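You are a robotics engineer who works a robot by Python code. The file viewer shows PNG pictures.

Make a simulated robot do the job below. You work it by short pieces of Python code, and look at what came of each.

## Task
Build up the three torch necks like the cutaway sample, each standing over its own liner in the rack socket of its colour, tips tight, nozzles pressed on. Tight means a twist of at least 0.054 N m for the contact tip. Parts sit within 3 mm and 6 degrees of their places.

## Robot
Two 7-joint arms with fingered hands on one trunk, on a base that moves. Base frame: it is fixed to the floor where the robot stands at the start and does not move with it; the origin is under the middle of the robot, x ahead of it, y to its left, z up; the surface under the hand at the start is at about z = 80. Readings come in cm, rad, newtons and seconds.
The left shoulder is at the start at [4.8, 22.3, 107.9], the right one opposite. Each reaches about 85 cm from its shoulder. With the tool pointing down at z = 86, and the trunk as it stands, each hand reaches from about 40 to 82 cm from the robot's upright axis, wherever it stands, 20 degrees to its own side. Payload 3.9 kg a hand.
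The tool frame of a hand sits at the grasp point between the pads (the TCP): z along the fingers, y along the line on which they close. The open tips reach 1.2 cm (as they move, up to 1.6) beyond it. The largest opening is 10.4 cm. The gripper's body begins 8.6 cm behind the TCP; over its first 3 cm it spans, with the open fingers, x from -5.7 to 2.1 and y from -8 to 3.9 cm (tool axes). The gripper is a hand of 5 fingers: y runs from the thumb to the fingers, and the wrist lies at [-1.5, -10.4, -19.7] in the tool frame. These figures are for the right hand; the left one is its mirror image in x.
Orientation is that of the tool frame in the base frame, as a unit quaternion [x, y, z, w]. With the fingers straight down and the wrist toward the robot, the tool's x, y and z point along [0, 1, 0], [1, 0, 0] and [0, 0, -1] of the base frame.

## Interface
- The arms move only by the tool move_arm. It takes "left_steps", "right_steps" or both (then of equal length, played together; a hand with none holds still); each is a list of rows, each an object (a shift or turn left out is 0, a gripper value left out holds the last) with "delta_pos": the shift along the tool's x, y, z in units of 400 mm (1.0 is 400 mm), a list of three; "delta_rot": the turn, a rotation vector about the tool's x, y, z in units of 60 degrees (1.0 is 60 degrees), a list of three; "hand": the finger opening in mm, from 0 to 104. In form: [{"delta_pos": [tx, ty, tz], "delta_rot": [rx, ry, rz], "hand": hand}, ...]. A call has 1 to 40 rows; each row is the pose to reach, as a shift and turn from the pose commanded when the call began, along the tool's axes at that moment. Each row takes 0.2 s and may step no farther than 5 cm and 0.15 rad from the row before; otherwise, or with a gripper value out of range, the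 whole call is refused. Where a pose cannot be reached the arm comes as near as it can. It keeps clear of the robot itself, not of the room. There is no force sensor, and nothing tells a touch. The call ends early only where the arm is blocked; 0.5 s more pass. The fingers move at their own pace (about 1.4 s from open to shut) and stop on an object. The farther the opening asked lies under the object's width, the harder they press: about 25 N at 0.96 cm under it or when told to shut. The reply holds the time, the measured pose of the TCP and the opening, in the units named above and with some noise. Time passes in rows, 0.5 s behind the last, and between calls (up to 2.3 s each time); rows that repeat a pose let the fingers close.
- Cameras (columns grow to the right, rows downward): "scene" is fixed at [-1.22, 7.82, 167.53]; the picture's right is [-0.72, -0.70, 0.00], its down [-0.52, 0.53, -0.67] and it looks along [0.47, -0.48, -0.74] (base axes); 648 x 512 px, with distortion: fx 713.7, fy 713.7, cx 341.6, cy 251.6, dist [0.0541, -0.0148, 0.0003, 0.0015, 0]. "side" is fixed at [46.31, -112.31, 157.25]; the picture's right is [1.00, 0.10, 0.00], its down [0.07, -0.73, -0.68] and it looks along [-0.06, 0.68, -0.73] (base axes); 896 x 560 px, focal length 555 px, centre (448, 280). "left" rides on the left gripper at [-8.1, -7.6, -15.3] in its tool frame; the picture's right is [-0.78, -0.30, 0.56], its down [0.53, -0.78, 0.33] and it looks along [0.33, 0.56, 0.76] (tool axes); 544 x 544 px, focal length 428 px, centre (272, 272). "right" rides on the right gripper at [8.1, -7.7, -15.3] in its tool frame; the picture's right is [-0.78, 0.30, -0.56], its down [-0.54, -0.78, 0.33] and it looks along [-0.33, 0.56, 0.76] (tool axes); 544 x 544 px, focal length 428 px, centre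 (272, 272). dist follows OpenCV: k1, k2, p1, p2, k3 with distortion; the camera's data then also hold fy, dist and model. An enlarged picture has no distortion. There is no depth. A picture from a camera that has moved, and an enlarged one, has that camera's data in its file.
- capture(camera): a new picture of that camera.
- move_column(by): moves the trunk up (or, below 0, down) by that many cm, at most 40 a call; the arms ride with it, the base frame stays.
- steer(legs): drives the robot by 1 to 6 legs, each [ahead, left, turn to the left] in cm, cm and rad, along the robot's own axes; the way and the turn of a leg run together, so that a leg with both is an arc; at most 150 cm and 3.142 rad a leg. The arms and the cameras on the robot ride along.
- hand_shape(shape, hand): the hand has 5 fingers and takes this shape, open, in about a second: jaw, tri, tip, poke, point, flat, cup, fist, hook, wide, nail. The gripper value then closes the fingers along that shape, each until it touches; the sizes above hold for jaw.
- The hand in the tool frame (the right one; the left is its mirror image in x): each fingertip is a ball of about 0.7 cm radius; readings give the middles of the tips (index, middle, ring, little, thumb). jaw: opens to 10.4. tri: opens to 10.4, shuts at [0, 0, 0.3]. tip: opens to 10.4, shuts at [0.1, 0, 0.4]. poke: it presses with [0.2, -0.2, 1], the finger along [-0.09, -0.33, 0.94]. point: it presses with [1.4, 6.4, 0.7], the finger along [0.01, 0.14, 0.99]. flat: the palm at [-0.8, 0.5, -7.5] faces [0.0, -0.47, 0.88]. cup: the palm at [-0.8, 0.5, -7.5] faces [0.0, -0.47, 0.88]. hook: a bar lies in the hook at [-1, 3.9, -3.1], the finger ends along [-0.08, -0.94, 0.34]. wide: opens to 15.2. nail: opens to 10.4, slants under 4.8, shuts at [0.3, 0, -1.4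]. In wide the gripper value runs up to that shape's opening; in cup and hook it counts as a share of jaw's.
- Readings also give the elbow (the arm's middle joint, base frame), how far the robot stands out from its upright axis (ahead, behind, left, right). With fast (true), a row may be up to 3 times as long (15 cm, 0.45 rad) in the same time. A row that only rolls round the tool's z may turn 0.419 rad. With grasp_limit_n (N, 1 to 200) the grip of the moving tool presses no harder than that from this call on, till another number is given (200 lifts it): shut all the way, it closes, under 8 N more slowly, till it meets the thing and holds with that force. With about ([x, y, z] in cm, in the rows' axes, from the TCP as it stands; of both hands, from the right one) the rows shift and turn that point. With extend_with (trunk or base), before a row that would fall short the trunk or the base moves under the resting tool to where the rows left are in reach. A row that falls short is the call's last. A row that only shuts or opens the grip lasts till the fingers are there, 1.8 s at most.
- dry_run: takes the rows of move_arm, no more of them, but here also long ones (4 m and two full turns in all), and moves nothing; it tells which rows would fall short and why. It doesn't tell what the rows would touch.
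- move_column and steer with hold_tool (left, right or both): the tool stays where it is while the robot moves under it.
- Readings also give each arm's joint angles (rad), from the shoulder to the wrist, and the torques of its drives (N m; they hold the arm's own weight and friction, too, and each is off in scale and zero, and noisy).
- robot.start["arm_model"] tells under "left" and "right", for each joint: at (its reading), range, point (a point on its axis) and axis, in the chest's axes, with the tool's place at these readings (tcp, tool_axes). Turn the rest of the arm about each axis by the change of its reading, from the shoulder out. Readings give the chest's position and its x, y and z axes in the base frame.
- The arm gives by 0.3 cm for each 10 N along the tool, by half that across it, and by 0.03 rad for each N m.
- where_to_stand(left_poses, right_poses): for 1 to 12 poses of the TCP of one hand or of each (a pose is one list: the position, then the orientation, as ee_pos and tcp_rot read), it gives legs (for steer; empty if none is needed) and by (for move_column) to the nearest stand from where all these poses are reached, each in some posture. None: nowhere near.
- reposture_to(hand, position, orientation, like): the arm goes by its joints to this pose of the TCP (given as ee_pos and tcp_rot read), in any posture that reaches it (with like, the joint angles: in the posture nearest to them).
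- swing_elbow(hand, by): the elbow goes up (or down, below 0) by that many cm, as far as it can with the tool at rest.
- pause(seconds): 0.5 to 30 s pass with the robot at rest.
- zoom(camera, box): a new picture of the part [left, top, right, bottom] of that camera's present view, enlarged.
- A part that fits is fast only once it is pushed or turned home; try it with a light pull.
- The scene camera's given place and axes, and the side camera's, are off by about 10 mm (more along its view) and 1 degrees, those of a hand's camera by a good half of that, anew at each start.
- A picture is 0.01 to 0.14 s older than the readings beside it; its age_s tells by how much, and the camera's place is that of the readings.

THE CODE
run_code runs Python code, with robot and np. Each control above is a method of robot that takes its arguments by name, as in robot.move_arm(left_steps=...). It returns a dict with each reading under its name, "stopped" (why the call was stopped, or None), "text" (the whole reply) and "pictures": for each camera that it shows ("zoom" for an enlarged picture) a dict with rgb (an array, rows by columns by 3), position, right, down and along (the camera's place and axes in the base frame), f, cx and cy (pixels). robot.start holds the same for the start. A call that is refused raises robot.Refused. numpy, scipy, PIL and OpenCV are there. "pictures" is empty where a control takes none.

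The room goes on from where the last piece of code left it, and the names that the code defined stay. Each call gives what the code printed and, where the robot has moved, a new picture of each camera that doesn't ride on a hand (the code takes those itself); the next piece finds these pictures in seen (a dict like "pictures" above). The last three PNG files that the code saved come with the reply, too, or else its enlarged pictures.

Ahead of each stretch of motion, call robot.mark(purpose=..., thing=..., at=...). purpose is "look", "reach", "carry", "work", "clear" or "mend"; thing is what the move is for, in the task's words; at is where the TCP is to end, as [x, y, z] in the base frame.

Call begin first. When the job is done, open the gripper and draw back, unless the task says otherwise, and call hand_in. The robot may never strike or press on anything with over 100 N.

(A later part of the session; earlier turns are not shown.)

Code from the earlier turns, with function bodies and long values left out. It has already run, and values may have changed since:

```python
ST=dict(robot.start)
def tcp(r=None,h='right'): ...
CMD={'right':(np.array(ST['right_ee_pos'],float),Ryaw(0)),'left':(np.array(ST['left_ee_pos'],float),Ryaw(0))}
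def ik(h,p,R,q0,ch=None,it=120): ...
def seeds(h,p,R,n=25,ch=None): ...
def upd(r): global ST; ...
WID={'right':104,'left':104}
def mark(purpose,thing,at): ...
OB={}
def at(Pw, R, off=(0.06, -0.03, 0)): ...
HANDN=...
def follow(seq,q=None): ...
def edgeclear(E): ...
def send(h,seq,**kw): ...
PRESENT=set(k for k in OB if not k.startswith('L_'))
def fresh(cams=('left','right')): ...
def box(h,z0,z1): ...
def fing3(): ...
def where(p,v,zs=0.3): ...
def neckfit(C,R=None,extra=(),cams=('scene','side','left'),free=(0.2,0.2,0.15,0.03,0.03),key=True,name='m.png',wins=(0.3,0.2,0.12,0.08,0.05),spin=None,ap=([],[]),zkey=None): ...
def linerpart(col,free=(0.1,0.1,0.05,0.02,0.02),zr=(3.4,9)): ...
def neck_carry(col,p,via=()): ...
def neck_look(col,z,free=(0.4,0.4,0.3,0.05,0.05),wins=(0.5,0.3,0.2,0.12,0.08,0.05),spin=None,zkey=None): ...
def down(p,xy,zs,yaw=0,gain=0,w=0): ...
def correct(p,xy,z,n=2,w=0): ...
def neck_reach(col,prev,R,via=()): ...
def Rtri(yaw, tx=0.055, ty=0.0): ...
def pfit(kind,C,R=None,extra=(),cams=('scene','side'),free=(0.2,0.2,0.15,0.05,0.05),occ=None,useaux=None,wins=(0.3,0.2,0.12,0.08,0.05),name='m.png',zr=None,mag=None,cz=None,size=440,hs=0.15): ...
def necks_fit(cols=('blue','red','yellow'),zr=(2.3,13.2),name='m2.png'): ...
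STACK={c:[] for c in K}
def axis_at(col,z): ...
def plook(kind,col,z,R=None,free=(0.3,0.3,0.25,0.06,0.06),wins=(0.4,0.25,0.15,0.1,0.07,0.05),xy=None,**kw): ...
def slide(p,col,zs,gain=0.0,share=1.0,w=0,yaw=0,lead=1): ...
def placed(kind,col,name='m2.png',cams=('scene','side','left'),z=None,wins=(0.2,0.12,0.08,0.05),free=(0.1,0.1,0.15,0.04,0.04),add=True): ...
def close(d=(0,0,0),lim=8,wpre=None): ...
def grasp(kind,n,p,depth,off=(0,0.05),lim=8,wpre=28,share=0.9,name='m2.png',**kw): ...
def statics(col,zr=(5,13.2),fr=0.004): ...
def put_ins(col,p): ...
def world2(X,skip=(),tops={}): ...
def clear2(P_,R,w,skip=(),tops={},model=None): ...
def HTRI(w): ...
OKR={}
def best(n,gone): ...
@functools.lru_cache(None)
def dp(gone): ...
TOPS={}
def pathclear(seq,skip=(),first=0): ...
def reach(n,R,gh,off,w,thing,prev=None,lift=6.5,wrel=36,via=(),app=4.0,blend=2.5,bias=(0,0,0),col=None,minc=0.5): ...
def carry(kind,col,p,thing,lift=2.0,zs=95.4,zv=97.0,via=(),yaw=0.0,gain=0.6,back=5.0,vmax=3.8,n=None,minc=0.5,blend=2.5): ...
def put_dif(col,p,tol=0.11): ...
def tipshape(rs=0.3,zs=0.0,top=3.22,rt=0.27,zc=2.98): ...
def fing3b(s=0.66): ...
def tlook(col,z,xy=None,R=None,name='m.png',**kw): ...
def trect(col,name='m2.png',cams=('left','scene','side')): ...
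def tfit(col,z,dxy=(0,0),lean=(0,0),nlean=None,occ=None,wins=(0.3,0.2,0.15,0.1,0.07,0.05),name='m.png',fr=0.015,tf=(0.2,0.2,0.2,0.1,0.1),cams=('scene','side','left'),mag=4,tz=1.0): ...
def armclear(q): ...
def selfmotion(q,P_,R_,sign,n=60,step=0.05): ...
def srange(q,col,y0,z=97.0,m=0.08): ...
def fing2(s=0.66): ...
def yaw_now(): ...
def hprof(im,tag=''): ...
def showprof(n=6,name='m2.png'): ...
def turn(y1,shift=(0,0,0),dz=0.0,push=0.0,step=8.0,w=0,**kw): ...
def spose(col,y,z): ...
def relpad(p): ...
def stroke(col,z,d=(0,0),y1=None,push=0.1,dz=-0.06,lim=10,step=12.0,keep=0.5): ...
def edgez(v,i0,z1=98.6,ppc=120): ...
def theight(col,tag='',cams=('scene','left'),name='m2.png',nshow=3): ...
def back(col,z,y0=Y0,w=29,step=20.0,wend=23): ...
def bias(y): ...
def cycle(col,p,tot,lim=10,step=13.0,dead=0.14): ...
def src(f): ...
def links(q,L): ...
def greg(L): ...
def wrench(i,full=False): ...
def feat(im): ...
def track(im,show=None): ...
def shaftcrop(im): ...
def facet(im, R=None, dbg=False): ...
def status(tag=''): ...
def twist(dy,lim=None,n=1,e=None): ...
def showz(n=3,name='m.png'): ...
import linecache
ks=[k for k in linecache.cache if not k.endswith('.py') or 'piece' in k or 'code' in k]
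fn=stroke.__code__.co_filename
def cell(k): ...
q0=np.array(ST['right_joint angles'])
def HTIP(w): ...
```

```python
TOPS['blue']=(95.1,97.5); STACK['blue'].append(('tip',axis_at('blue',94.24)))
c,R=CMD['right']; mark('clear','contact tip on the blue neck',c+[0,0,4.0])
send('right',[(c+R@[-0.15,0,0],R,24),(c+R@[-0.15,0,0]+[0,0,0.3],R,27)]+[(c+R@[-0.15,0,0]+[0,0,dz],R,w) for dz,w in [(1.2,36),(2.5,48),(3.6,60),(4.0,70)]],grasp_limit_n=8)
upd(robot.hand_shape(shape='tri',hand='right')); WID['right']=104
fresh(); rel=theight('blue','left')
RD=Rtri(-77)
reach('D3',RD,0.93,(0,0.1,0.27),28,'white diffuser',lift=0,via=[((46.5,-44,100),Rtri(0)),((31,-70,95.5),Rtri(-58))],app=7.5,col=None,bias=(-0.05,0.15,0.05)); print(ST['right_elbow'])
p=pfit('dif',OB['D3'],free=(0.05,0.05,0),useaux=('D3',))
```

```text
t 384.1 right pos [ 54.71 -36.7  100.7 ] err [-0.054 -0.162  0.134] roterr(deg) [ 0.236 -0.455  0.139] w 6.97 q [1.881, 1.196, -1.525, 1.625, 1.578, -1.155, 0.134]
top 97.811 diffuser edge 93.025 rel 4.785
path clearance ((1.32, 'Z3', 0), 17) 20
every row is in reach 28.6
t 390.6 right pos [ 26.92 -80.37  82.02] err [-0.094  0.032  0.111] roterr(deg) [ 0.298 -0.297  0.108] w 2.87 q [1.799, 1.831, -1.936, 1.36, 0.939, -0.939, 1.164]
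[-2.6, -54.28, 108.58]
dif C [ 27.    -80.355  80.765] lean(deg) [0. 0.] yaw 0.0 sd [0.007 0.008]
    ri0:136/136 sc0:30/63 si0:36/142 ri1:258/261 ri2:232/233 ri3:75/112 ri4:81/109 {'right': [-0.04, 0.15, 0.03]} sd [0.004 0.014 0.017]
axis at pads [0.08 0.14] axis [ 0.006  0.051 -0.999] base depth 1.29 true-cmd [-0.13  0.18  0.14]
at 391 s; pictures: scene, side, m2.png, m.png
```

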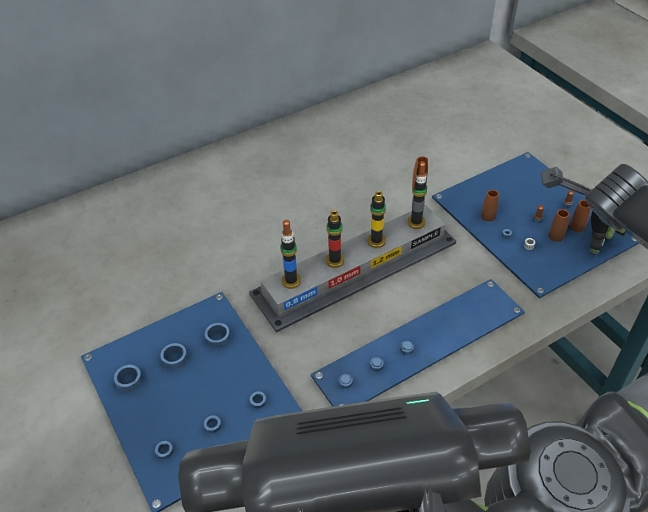

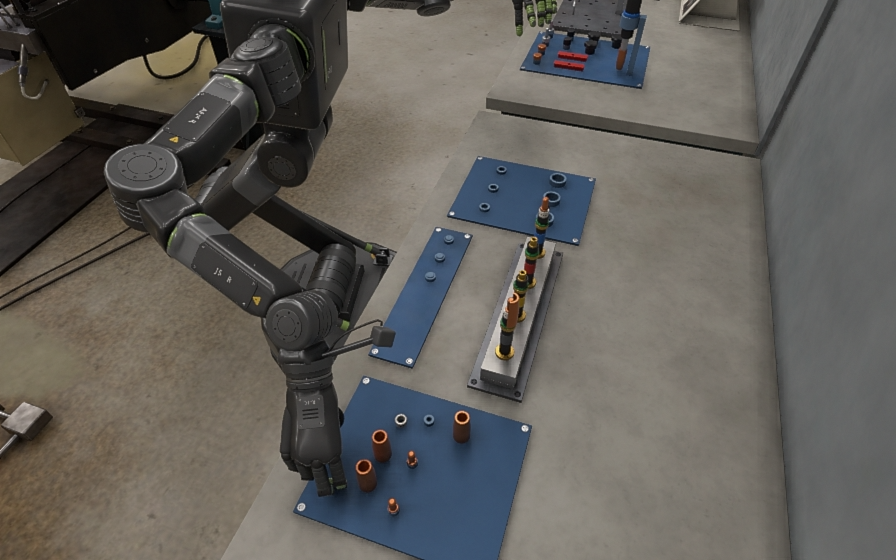

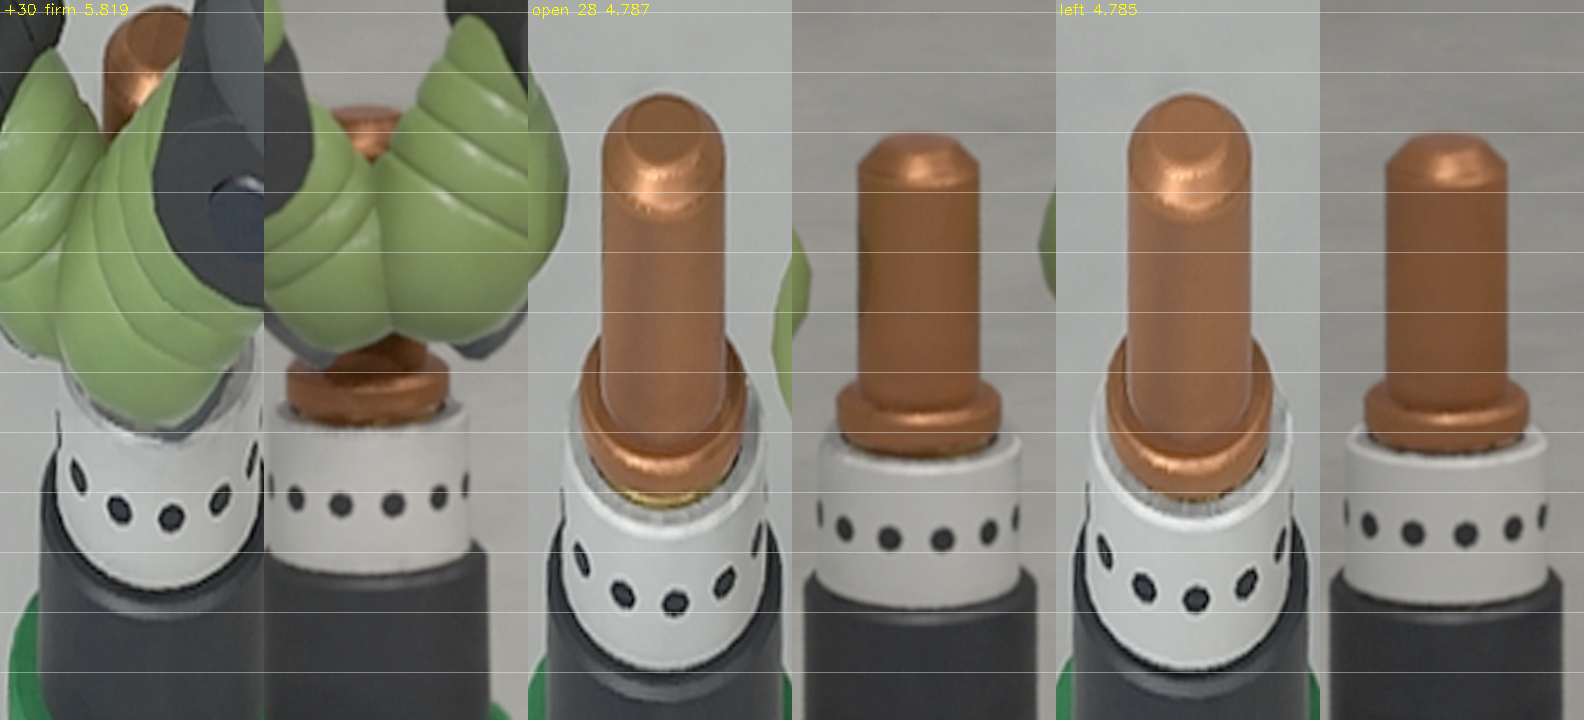

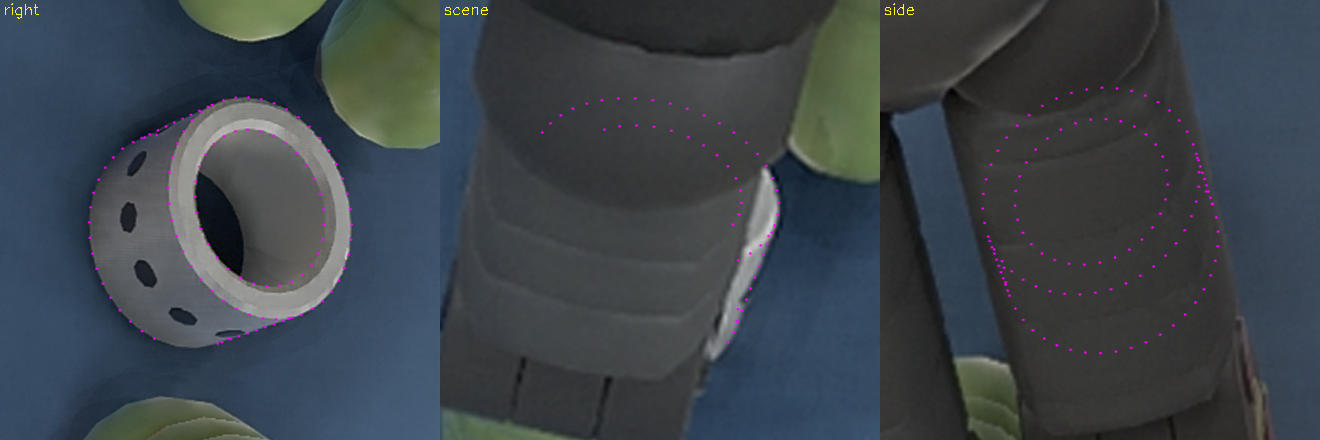

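```python
p=grasp('dif','D3',p,1.15,off=(0.0,0.22),share=0.85,wpre=25,cams=(),name='m.png')
```

```text
shift [ 0.06  0.08 -0.12]
t 391.8 right pos [ 26.96 -80.31  81.71] err [-0.109  0.01  -0.078] roterr(deg) [ 0.285 -0.183  0.105] w 1.74 q [1.798, 1.831, -1.941, 1.361, 0.937, -0.935, 1.171]
[[0.91, 1.5, 0.41], [-0.84, 1.33, 0.27], [-2.47, -0.65, -6.25], [-3.68, -0.79, -6.91], [0.07, -1.1, 0.09]]
dif C [ 26.852 -80.414  80.811] lean(deg) [-0.47 -0.8 ] yaw -0.0 sd [0.058 0.102 0.119 0.026 0.04 ]
    ri0:35/60 ri1:257/261 ri2:230/232 ri3:75/112 ri4:77/109 {'right': [-0.14, 0.29, 0.08]} sd [0.005 0.016 0.02 ]
axis at pads [-0.07  0.38] axis [-0.007  0.063 -0.998] base depth 1.0 true-cmd [-0.25  0.3   0.01]
moved 0.15 w 1.74
at 392 s; pictures: scene, side, m.png
```

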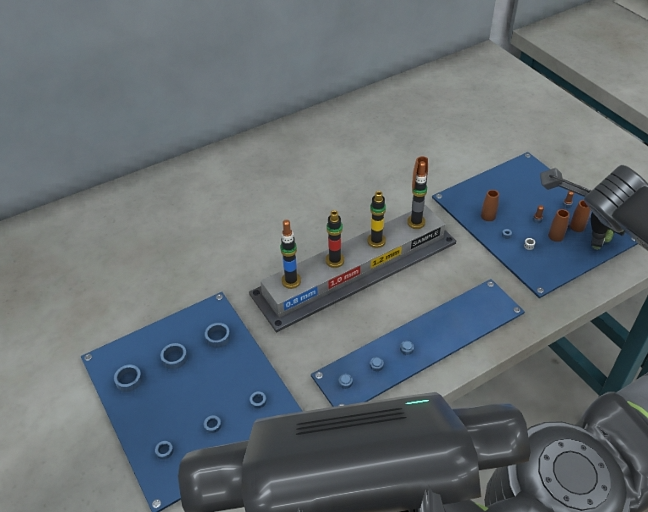

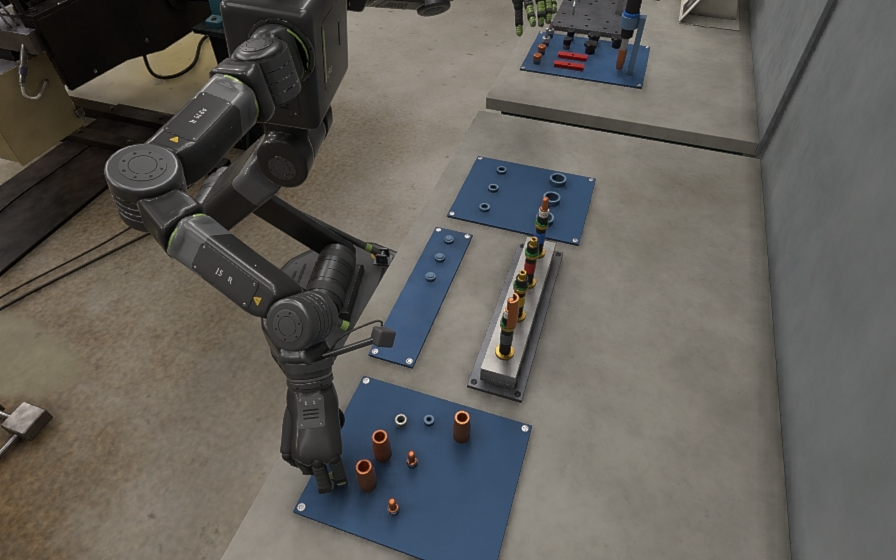

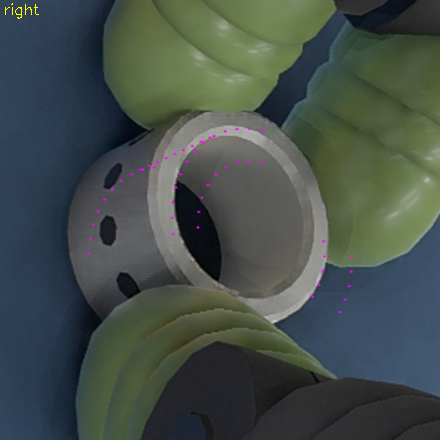

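```python
t,R=tcp(); C0_=t+R@[0.1,0.3,1.0]
p=pfit('dif',C0_,free=(0.2,0.2,0.03,0.02,0.02),cams=(),hs=0.001,name='m2.png',wins=(0.25,0.15,0.1,0.07,0.05))
print((R.T@(p['C']-t)).round(2))
```

```text
dif C [ 27.239 -80.74   80.726] lean(deg) [ 0.12 -0.04] yaw 0.0 sd [0.02  0.03  0.029 0.014 0.016]
    ri0:48/50 {'right': [-0.0, 0.0, 0.0]} sd [0.001 0.001 0.001]
axis at pads [0.17 0.47] axis [ 0.006  0.052 -0.999] base depth 1.01 true-cmd [-0.11  0.01 -0.08]
[0.17 0.43 1.01]
at 392 s; pictures: m2.png
```

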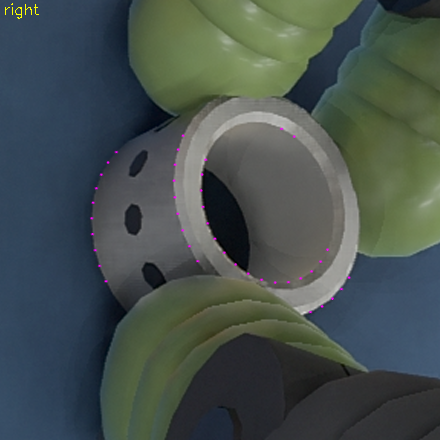

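```python
p['R']=np.eye(3)
carry('dif','red',p,'white diffuser',lift=7,zs=95.3,zv=96.7,via=[((33,-66,93.0),0.3)],yaw=87,n='D3',back=6,gain=0)
p=plook('dif','red',95.3,cz=0.0)
```

```text
path clearance ((1.19, 'Z3', 1), 0) 20
t 396.3 right pos [ 52.61 -44.28  96.32] err [ 0.004  0.005 -0.042] roterr(deg) [ 0.329 -0.322 -0.25 ] w 1.42 q [1.805, 1.382, -1.552, 1.662, 1.525, -1.012, 0.133]
[[0.91, 1.5, 0.41], [-0.89, 1.19, 0.31], [-2.48, -0.39, -6.48], [-3.6, -0.59, -7.17], [0.14, -1.12, 0.28]] [12.33, -53.93, 111.08]
dif C [ 52.892 -43.997  95.367] lean(deg) [-0.69  0.54] yaw 0.0 sd [0.019 0.011 0.006 0.015 0.008]
neck C [ 53.007 -44.081  82.007] lean(deg) [ 0.06 -0.26] yaw -0.0 sd [0. 0.]
    ri0:52/55 ri1:189/231 ri2:80/93 ri3:51/90 sc0:48/56 sc1:221/263 sc2:79/104 sc3:86/125 si0:48/57 si1:223/285 si2:75/104 si3:87/138 le0:38/51 le1:254/311 le2:89/110 le3:89/124 {'left': [-0.04, 0.04, 0.07], 'right': [-0.03, 0.05, -0.05]} sd [0.014 0.067 0.022 0.023 0.015 0.044]
axis at pads [0.19 0.33] axis [ 0.016  0.051 -0.999] base depth 0.93 true-cmd [-0.03  0.05 -0.09]
off axis [-0.148  0.143] z 95.367 above seat 1.507
at 396 s; pictures: scene, side, m.png
```

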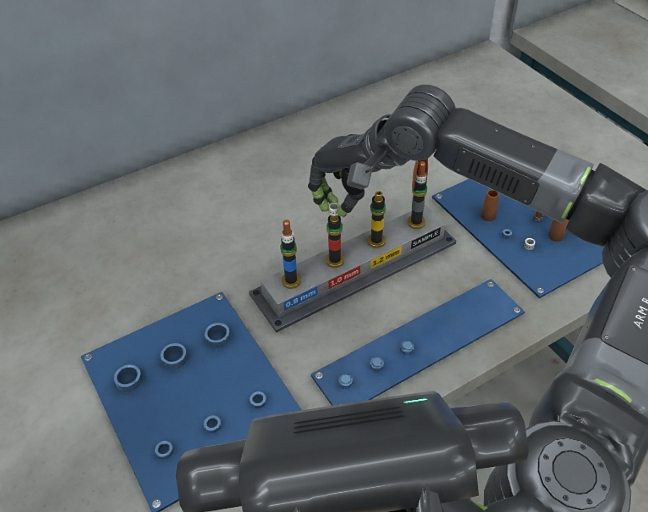

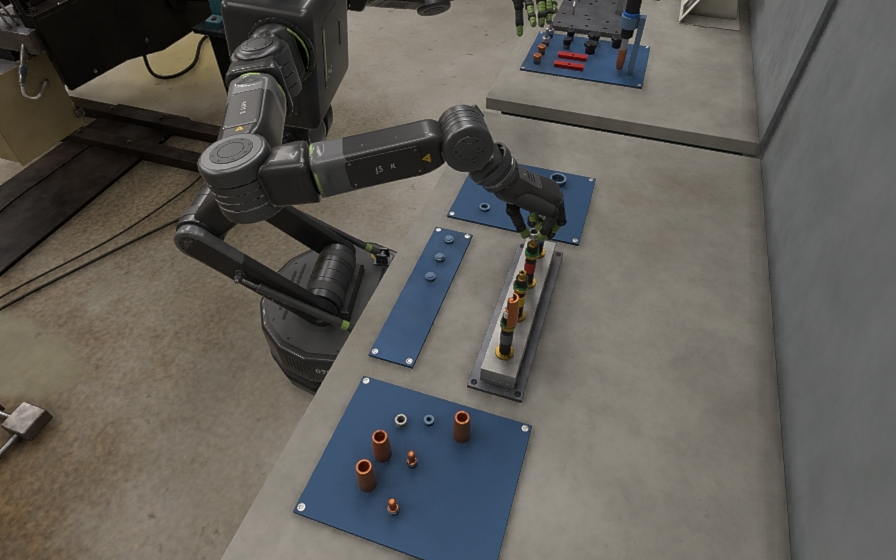

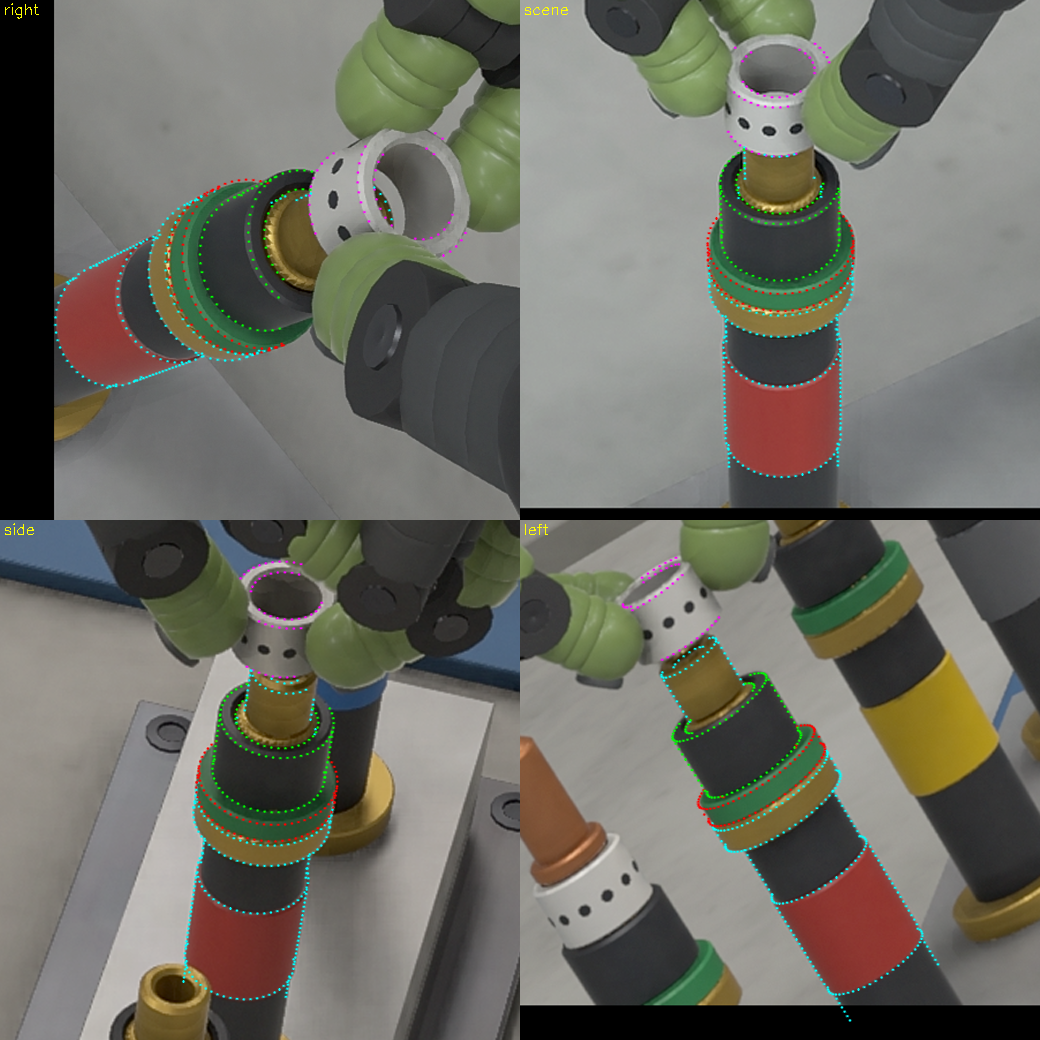

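```python
p=put_dif('red',p)
```

```text
t 397.0 right pos [ 52.58 -44.41  96.23] err [-0.151 -0.005  0.084] roterr(deg) [ 0.329 -0.322 -0.25 ] w 1.42 q [1.801, 1.384, -1.553, 1.662, 1.525, -1.007, 0.131]
dif C [ 52.905 -44.068  95.195] lean(deg) [-0.84  0.42] yaw 0.0 sd [0.019 0.012 0.007 0.015 0.009]
neck C [ 53.007 -44.081  82.007] lean(deg) [ 0.07 -0.24] yaw 0.0 sd [0. 0.]
    ri0:50/53 ri1:190/233 ri2:81/93 ri3:55/92 sc0:49/54 sc1:223/259 sc2:78/104 sc3:86/127 si0:49/56 si1:211/270 si2:80/104 si3:75/135 le0:34/44 le1:254/305 le2:89/110 le3:89/124 {'left': [-0.04, 0.02, 0.07], 'right': [-0.16, -0.1, 0.04]} sd [0.014 0.068 0.022 0.023 0.015 0.044]
axis at pads [0.36 0.52] axis [ 0.014  0.048 -0.999] base depth 1.1 true-cmd [-0.31 -0.1   0.12]
off axis [-0.135  0.071] z 95.195 above seat 1.335
t 397.8 right pos [ 52.88 -44.39  96.22] err [0.034 0.076 0.119] roterr(deg) [ 0.329 -0.322 -0.25 ] w 1.42 q [1.798, 1.381, -1.553, 1.653, 1.527, -1.004, 0.126]
dif C [ 53.068 -44.18   95.09 ] lean(deg) [-0.64  0.39] yaw 0.0 sd [0.017 0.011 0.007 0.015 0.009]
neck C [ 53.007 -44.081  82.007] lean(deg) [ 0.07 -0.24] yaw -0.0 sd [0. 0.]
    ri0:51/55 ri1:199/230 ri2:82/95 ri3:63/102 sc0:47/55 sc1:228/264 sc2:78/104 sc3:89/128 si0:46/53 si1:206/261 si2:78/104 si3:78/136 le0:36/46 le1:244/298 le2:90/110 le3:86/124 {'left': [-0.05, 0.03, 0.08], 'right': [-0.15, -0.03, -0.04]} sd [0.014 0.07  0.023 0.022 0.014 0.043]
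axis at pads [0.19 0.34] axis [ 0.013  0.052 -0.999] base depth 1.11 true-cmd [-0.11  0.04  0.08]
off axis [ 0.028 -0.041] z 95.09 above seat 1.23
t 399.1 right pos [ 52.75 -44.37  95.59] err [-0.075  0.065 -0.121] roterr(deg) [ 0.331 -0.319 -0.337] w 1.42 q [1.789, 1.382, -1.557, 1.66, 1.522, -0.991, 0.131]
dif C [ 53.022 -44.087  94.634] lean(deg) [-0.92  0.16] yaw 0.0 sd [0.017 0.011 0.006 0.014 0.008]
neck C [ 53.007 -44.081  82.007] lean(deg) [ 0.07 -0.26] yaw -0.0 sd [0. 0.]
    ri0:52/55 ri1:196/242 ri2:70/84 ri3:43/77 sc0:51/54 sc1:226/262 sc2:81/102 sc3:64/103 si0:54/57 si1:209/257 si2:70/104 si3:67/102 le0:44/50 le1:235/267 le2:86/110 le3:86/124 {'left': [-0.04, 0.03, 0.07], 'right': [0.01, -0.07, -0.02]} sd [0.014 0.07  0.023 0.022 0.014 0.04 ]
axis at pads [0.31 0.29] axis [ 0.01   0.046 -0.999] base depth 0.95 true-cmd [-0.06 -0.01 -0.14]
off axis [-0.016  0.05 ] z 94.634 above seat 0.774
t 400.2 right pos [ 52.72 -44.48  95.  ] err [-0.113 -0.018  0.094] roterr(deg) [ 0.329 -0.322 -0.25 ] w 1.42 q [1.773, 1.384, -1.562, 1.658, 1.518, -0.972, 0.129]
dif C [ 53.063 -44.153  93.895] lean(deg) [-0.35 -0.72] yaw -0.0 sd [0.019 0.012 0.008 0.015 0.009]
neck C [ 53.007 -44.081  82.007] lean(deg) [ 0.13 -0.28] yaw 0.0 sd [0. 0.]
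    ri0:47/49 ri1:204/241 ri2:67/77 ri3:30/64 sc0:47/49 sc1:230/269 sc2:65/96 sc3:43/77 si0:36/50 si1:221/275 si2:70/97 si3:54/65 le0:41/44 le1:229/265 le2:84/110 le3:63/96 {'left': [-0.04, 0.04, 0.08], 'right': [0.0, 0.08, 0.03]} sd [0.015 0.072 0.024 0.024 0.015 0.044]
axis at pads [0.18 0.35] axis [-0.007  0.053 -0.999] base depth 1.16 true-cmd [-0.11  0.06  0.12]
off axis [ 0.027 -0.019] z 93.895 above seat 0.035
at 400 s; pictures: scene, side, m2.png, m3.png, m.png
```

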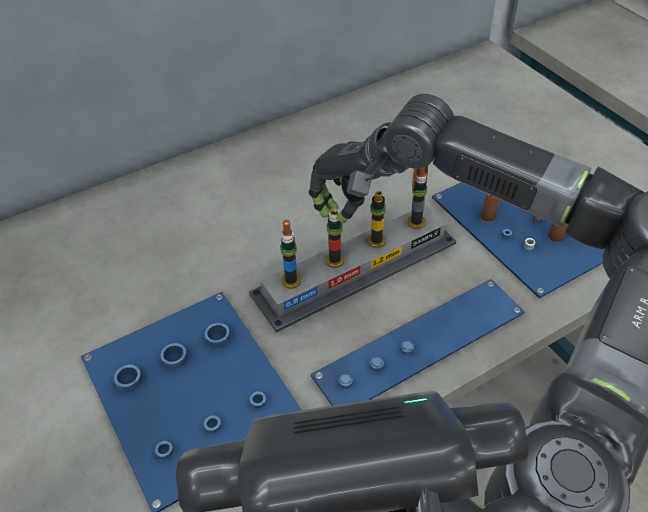

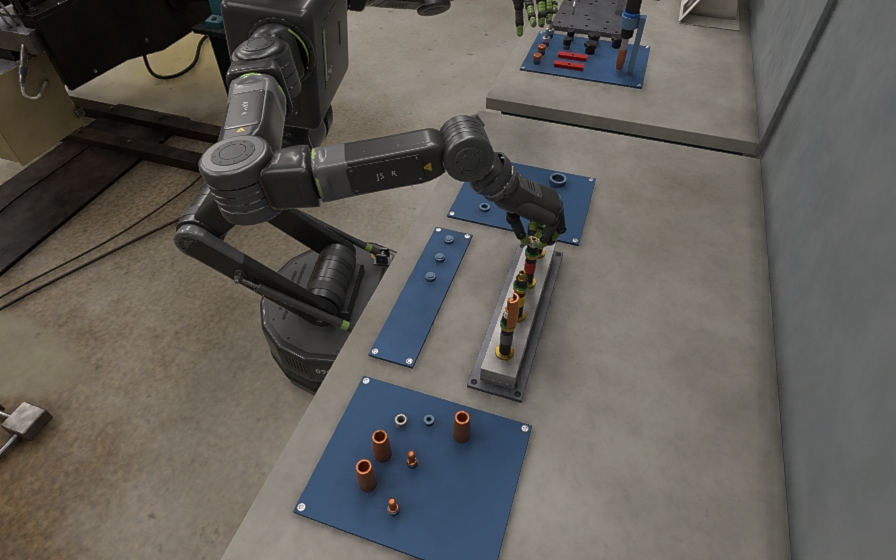

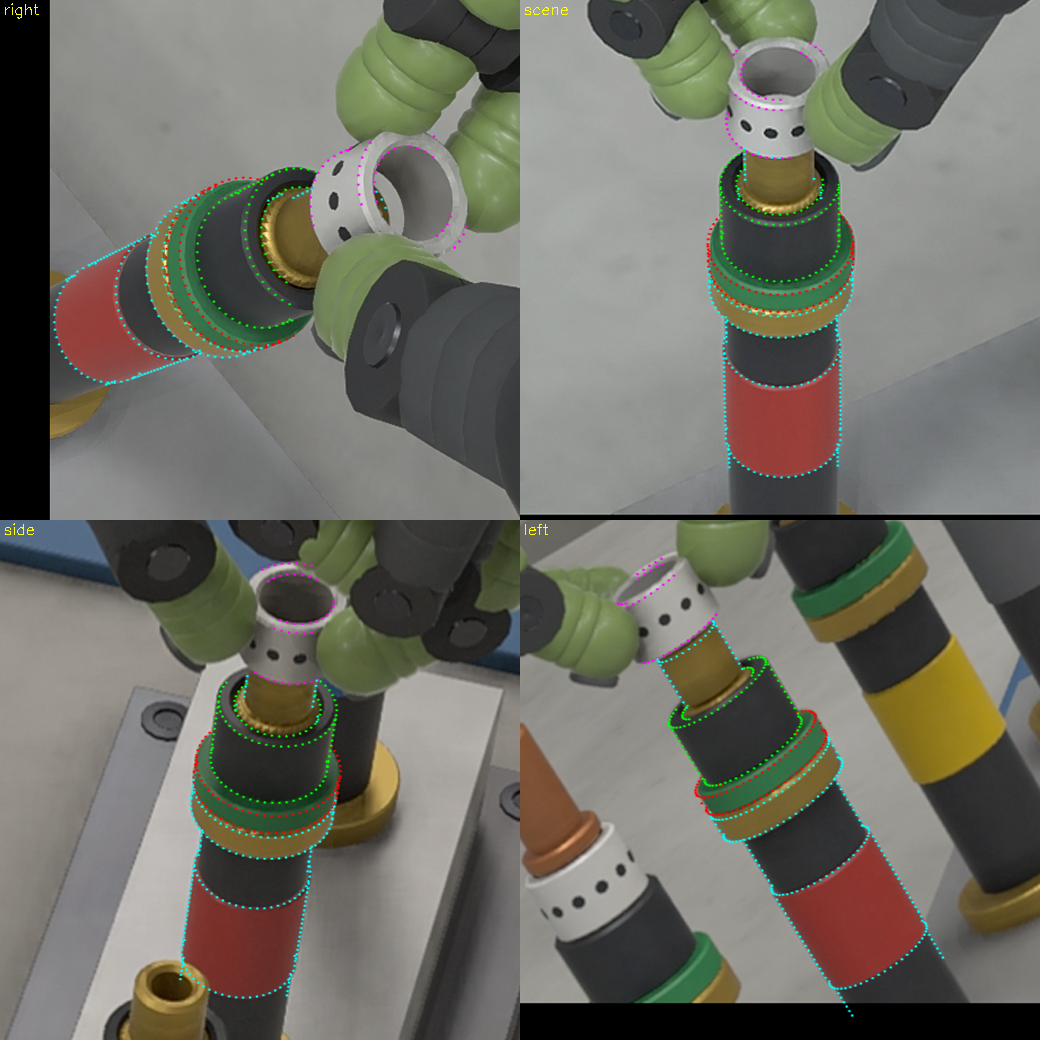

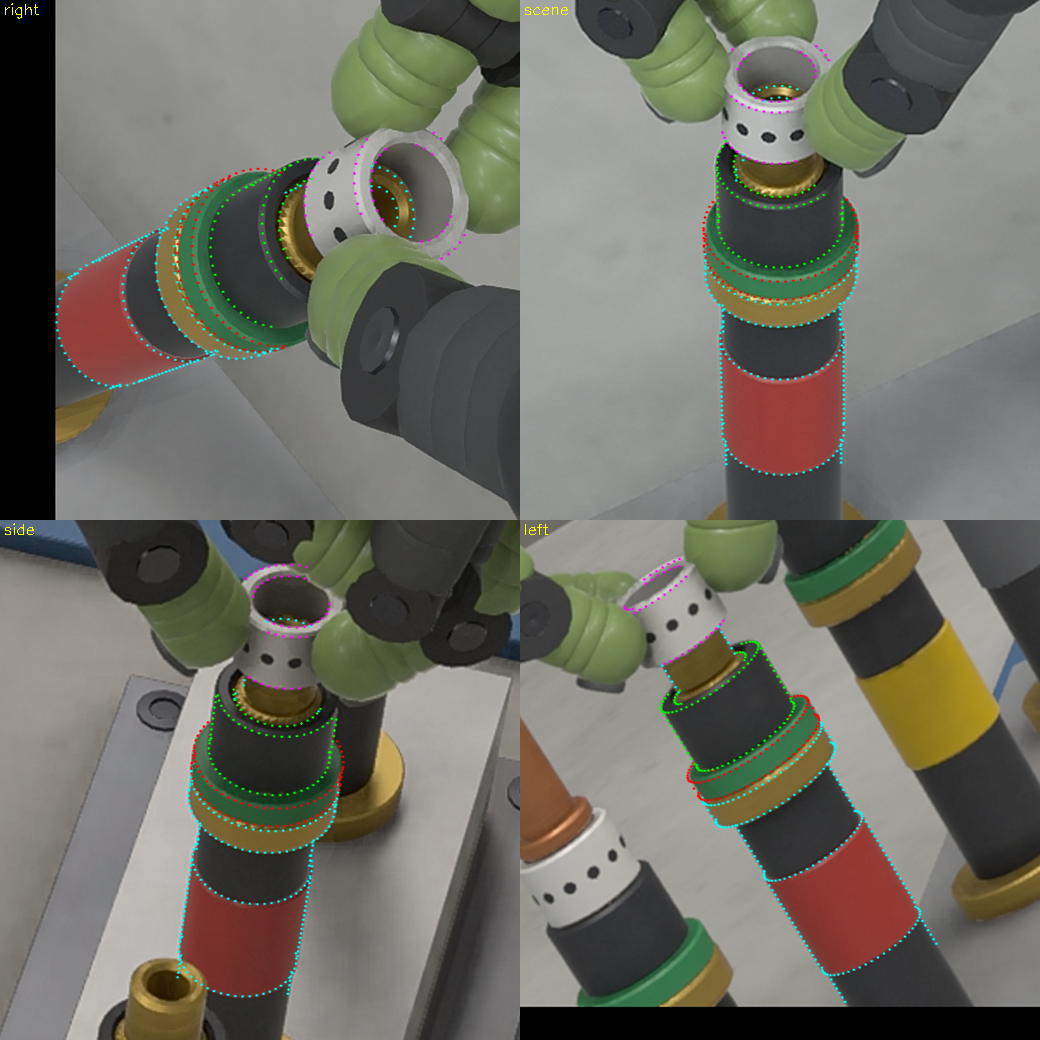

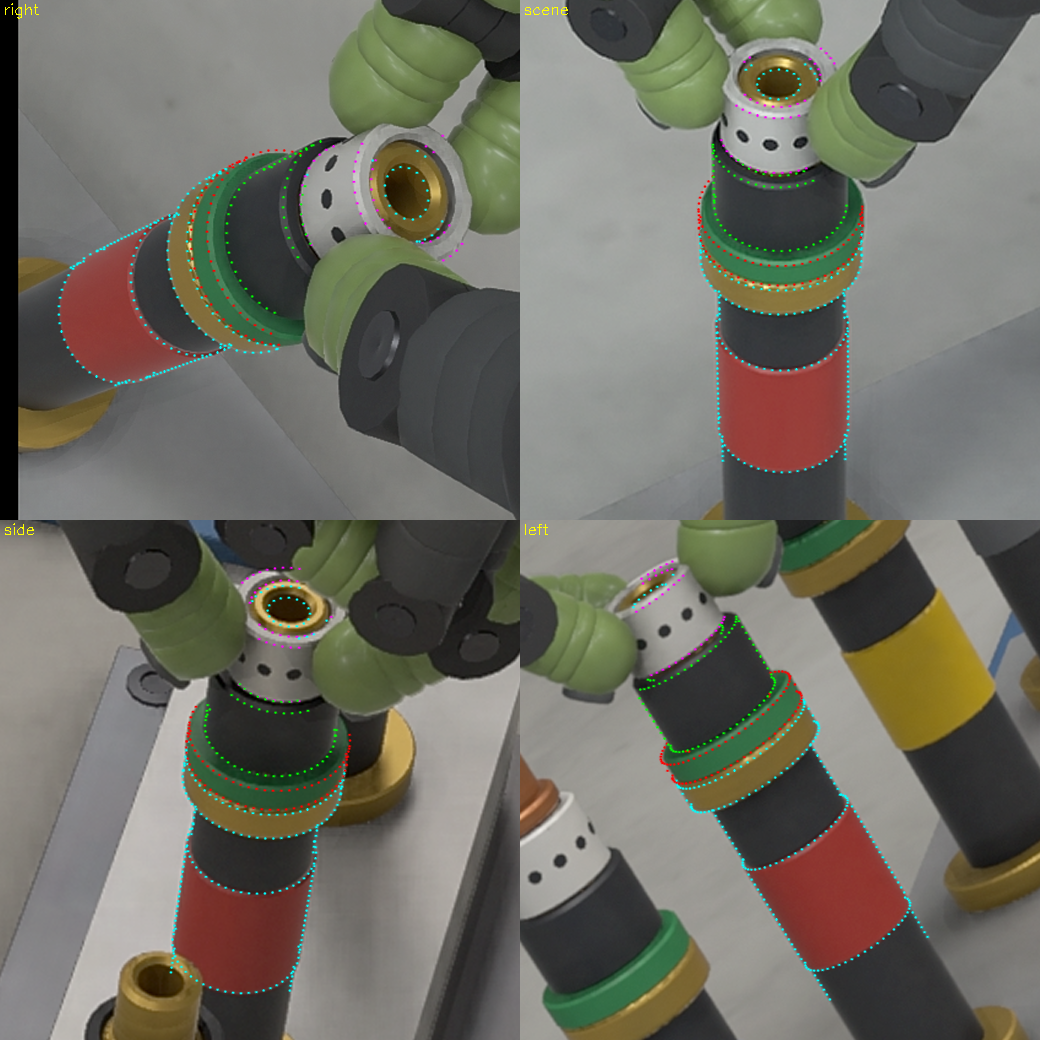

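```python
RD=Rtri(26)
reach('D2',RD,0.93,(0,0.1,0.27),28,'white diffuser',prev='white diffuser',wrel=28,lift=3.5,via=[((45.0,-50,98),Rtri(14)),((37.5,-66,92),Rtri(24))],app=7.0,col='red',bias=(-0.05,0.12,0.05)); print(ST['right_elbow'])
q=placed('dif','red',name='m3.png')
p=pfit('dif',OB['D2'],free=(0.05,0.05,0),useaux=('D2',))
```

```text
path clearance ((1.19, 'Z2', 8), 15) 16
every row is in reach 27.3
t 401.8 right pos [ 52.73 -44.48  95.  ] err [-0.103 -0.018  0.094] roterr(deg) [ 0.329 -0.322 -0.25 ] w 2.65 q [1.773, 1.384, -1.562, 1.658, 1.518, -0.972, 0.129]
t 405.5 right pos [ 34.48 -72.05  81.97] err [-0.176 -0.103  0.073] roterr(deg) [-0.021 -0.185  0.084] w 2.79 q [1.463, 1.531, -1.787, 0.719, 2.634, -1.185, -1.564]
[7.08, -54.8, 109.04]
dif C [ 53.057 -44.136  93.843] lean(deg) [-1.44  0.78] yaw 0.0 sd [0.007 0.009 0.005 0.006 0.007]
neck C [ 53.007 -44.081  82.007] lean(deg) [-0.01 -0.22] yaw -0.0 sd [0. 0.]
    sc0:138/141 sc1:153/208 sc2:93/104 sc3:63/111 si0:131/141 si1:135/205 si2:90/104 si3:94/112 le0:98/131 le1:134/182 le2:91/110 le3:79/109 {'left': [-0.11, -0.06, 0.1]} sd [0.017 0.079 0.025]
red dif off [ 0.02  -0.002] above seat -0.017
dif C [ 34.704 -71.772  80.753] lean(deg) [0. 0.] yaw 0.0 sd [0.005 0.006]
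    ri0:140/141 sc0:136/141 si0:18/141 ri1:29/33 ri2:33/33 {'right': [-0.12, 0.05, -0.05]} sd [0.01  0.006 0.016]
axis at pads [0.05 0.39] axis [-0.002  0.058 -0.998] base depth 1.18 true-cmd [-0.3  -0.05  0.02]
at 406 s; pictures: scene, side, m3.png, m.png
```

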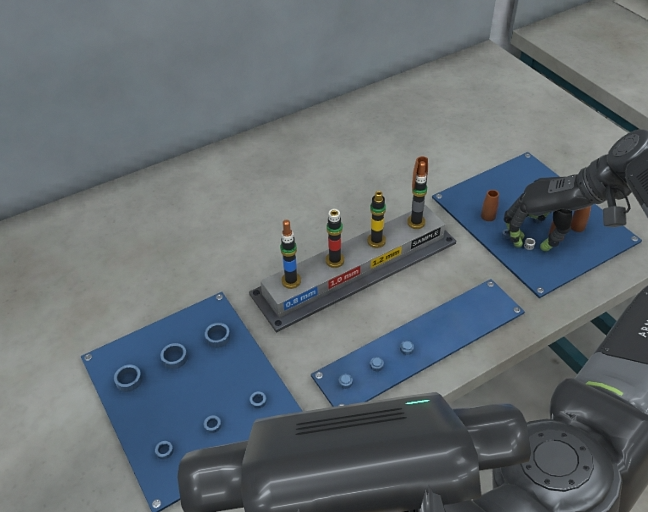

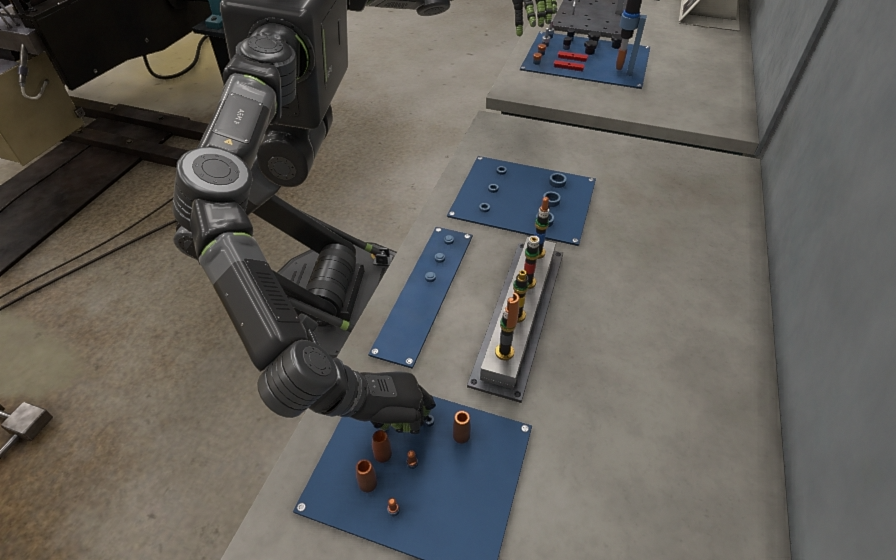

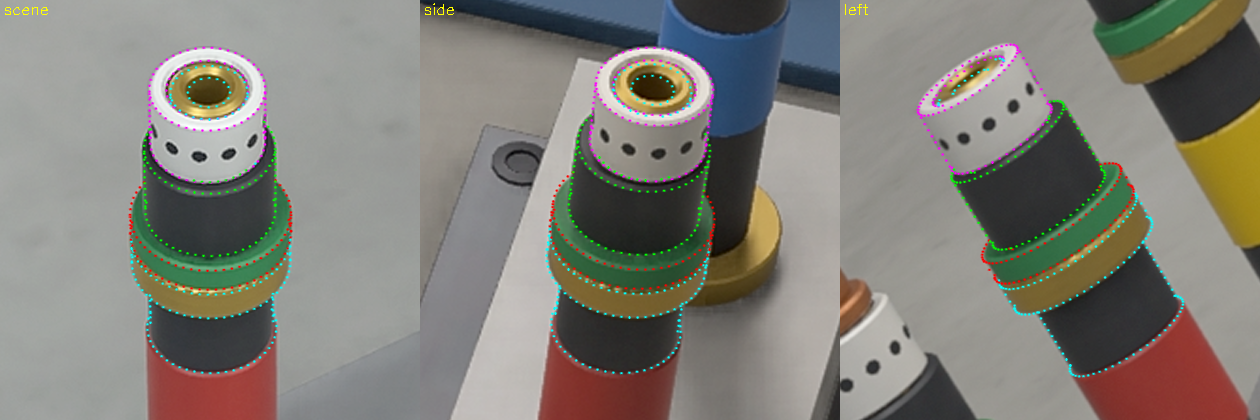

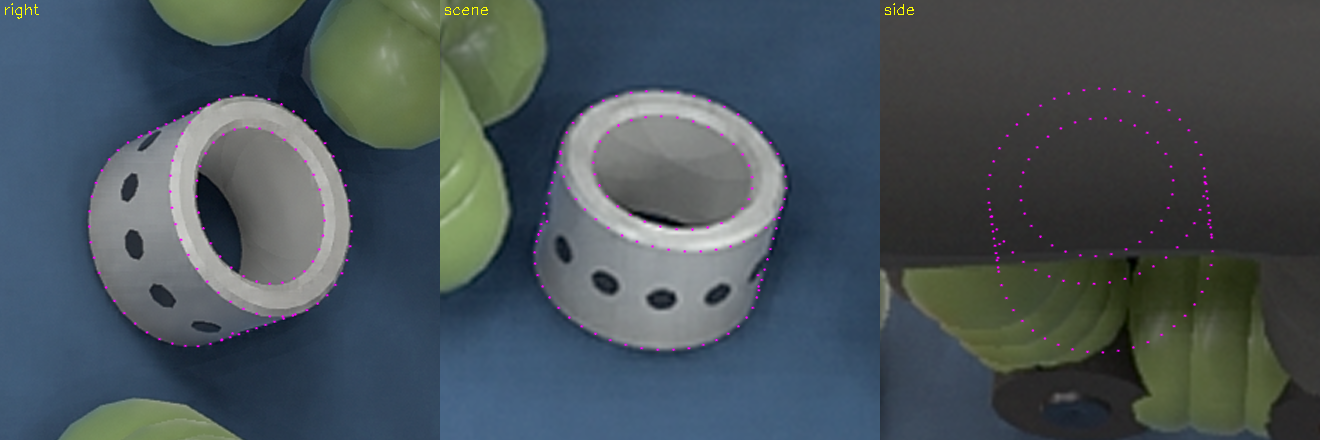

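```python
p=grasp('dif','D2',p,1.15,off=(0.0,0.28),share=0.85,wpre=25,cams=('scene',),name='m.png')
```

```text
shift [ 0.07  0.08 -0.03]
t 406.8 right pos [ 34.63 -71.81  81.77] err [-0.094  0.057 -0.098] roterr(deg) [-0.021 -0.185  0.084] w 1.9 q [1.459, 1.531, -1.789, 0.728, 2.639, -1.178, -1.566]
[[0.93, 1.25, 0.32], [-0.95, 1.56, 0.27], [-2.45, -0.61, -6.42], [-3.58, -0.7, -6.87], [0.14, -1.09, 0.12]]
dif C [ 34.92  -71.769  80.751] lean(deg) [ 0.07 -0.05] yaw 0.0 sd [0.03  0.025 0.027 0.023 0.015]
    ri0:42/44 sc0:60/60 ri1:31/33 ri2:33/33 {'right': [-0.11, 0.12, 0.12]} sd [0.011 0.009 0.019]
axis at pads [-0.25  0.31] axis [-0.003  0.058 -0.998] base depth 1.16 true-cmd [-0.21  0.18  0.02]
moved 0.21 w 1.9
at 407 s; pictures: scene, side, m.png
```

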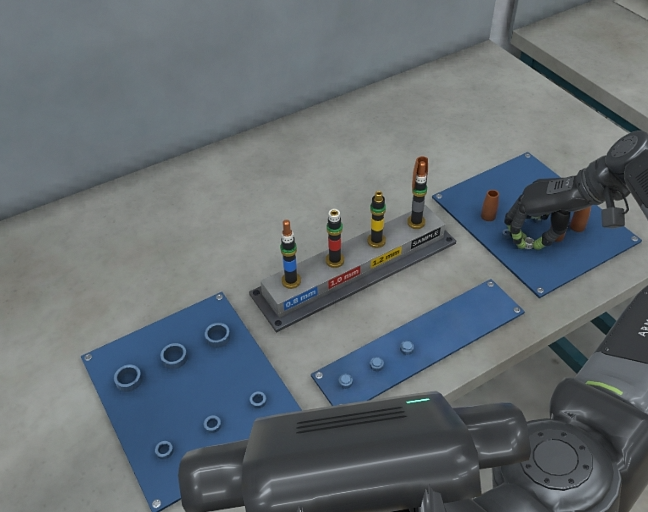

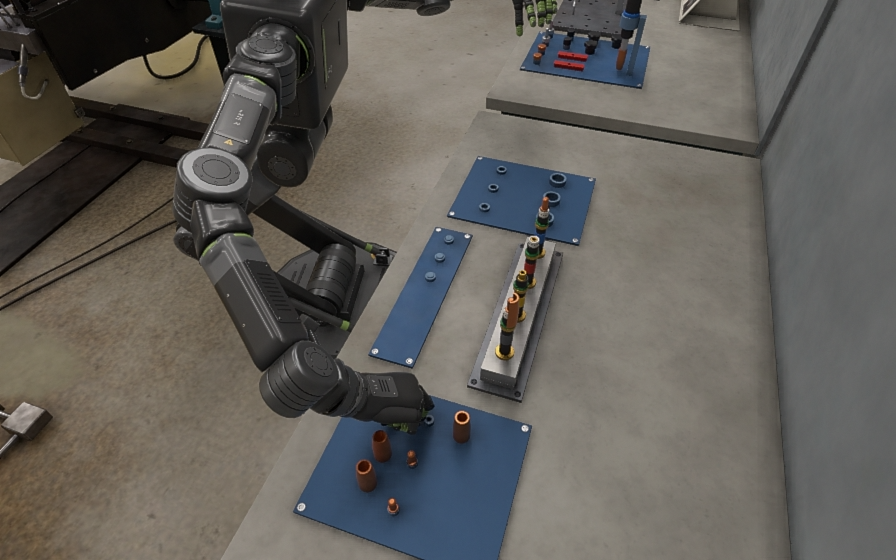

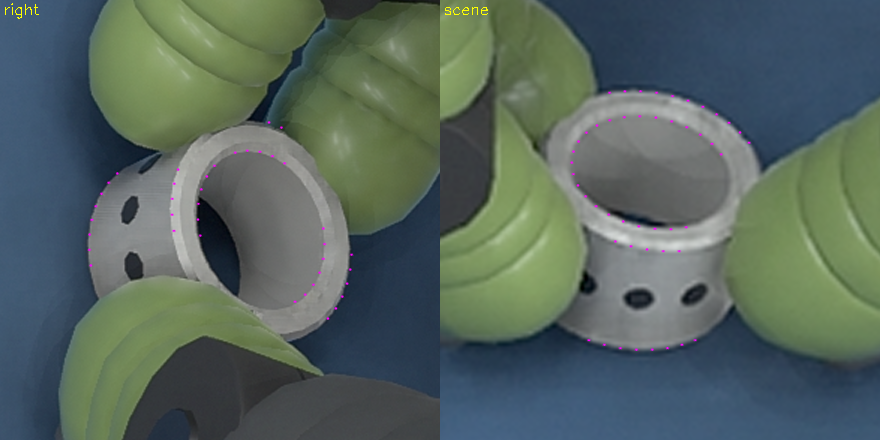

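```python
p['R']=np.eye(3)
carry('dif','yellow',p,'white diffuser',lift=6,zs=95.25,zv=96.6,via=[((39.5,-57,94.0),0.6)],yaw=-16,n='D2',back=6,gain=0)
p=plook('dif','yellow',95.3,cz=0.0)
```

```text
path clearance ((1.54, 'Z2', 8), 0) 15
t 410.2 right pos [ 50.94 -52.08  96.3 ] err [-0.151 -0.112 -0.067] roterr(deg) [ 0.062 -0.101 -0.094] w 1.81 q [1.543, 1.445, -1.248, 1.489, 1.639, -1.065, -0.15]
[[0.77, 1.31, 0.3], [-0.95, 1.56, 0.27], [-2.43, -0.38, -6.7], [-3.71, -0.6, -7.11], [0.04, -0.95, 0.11]] [10.01, -54.75, 109.92]
dif C [ 51.36  -52.085  95.241] lean(deg) [1.12 3.93] yaw -0.0 sd [0.035 0.018 0.01  0.03  0.016]
neck C [ 51.279 -51.872  82.007] lean(deg) [ 0.12 -0.18] yaw 0.0 sd [0. 0.]
    ri0:17/35 ri1:188/241 ri2:81/97 ri3:103/109 sc0:15/35 sc1:236/284 sc2:90/104 sc3:122/138 si0:40/49 si1:183/266 si2:88/103 si3:104/140 le0:12/39 le1:256/309 le2:95/109 le3:78/121 {'left': [-0.05, 0.06, 0.07], 'right': [-0.12, 0.01, -0.1]} sd [0.012 0.074 0.022 0.024 0.016 0.048]
axis at pads [-0.06  0.53] axis [ 0.065  0.088 -0.994] base depth 0.99 true-cmd [-0.27 -0.1  -0.16]
off axis [ 0.049 -0.154] z 95.241 above seat 1.381
at 410 s; pictures: scene, side, m.png
```

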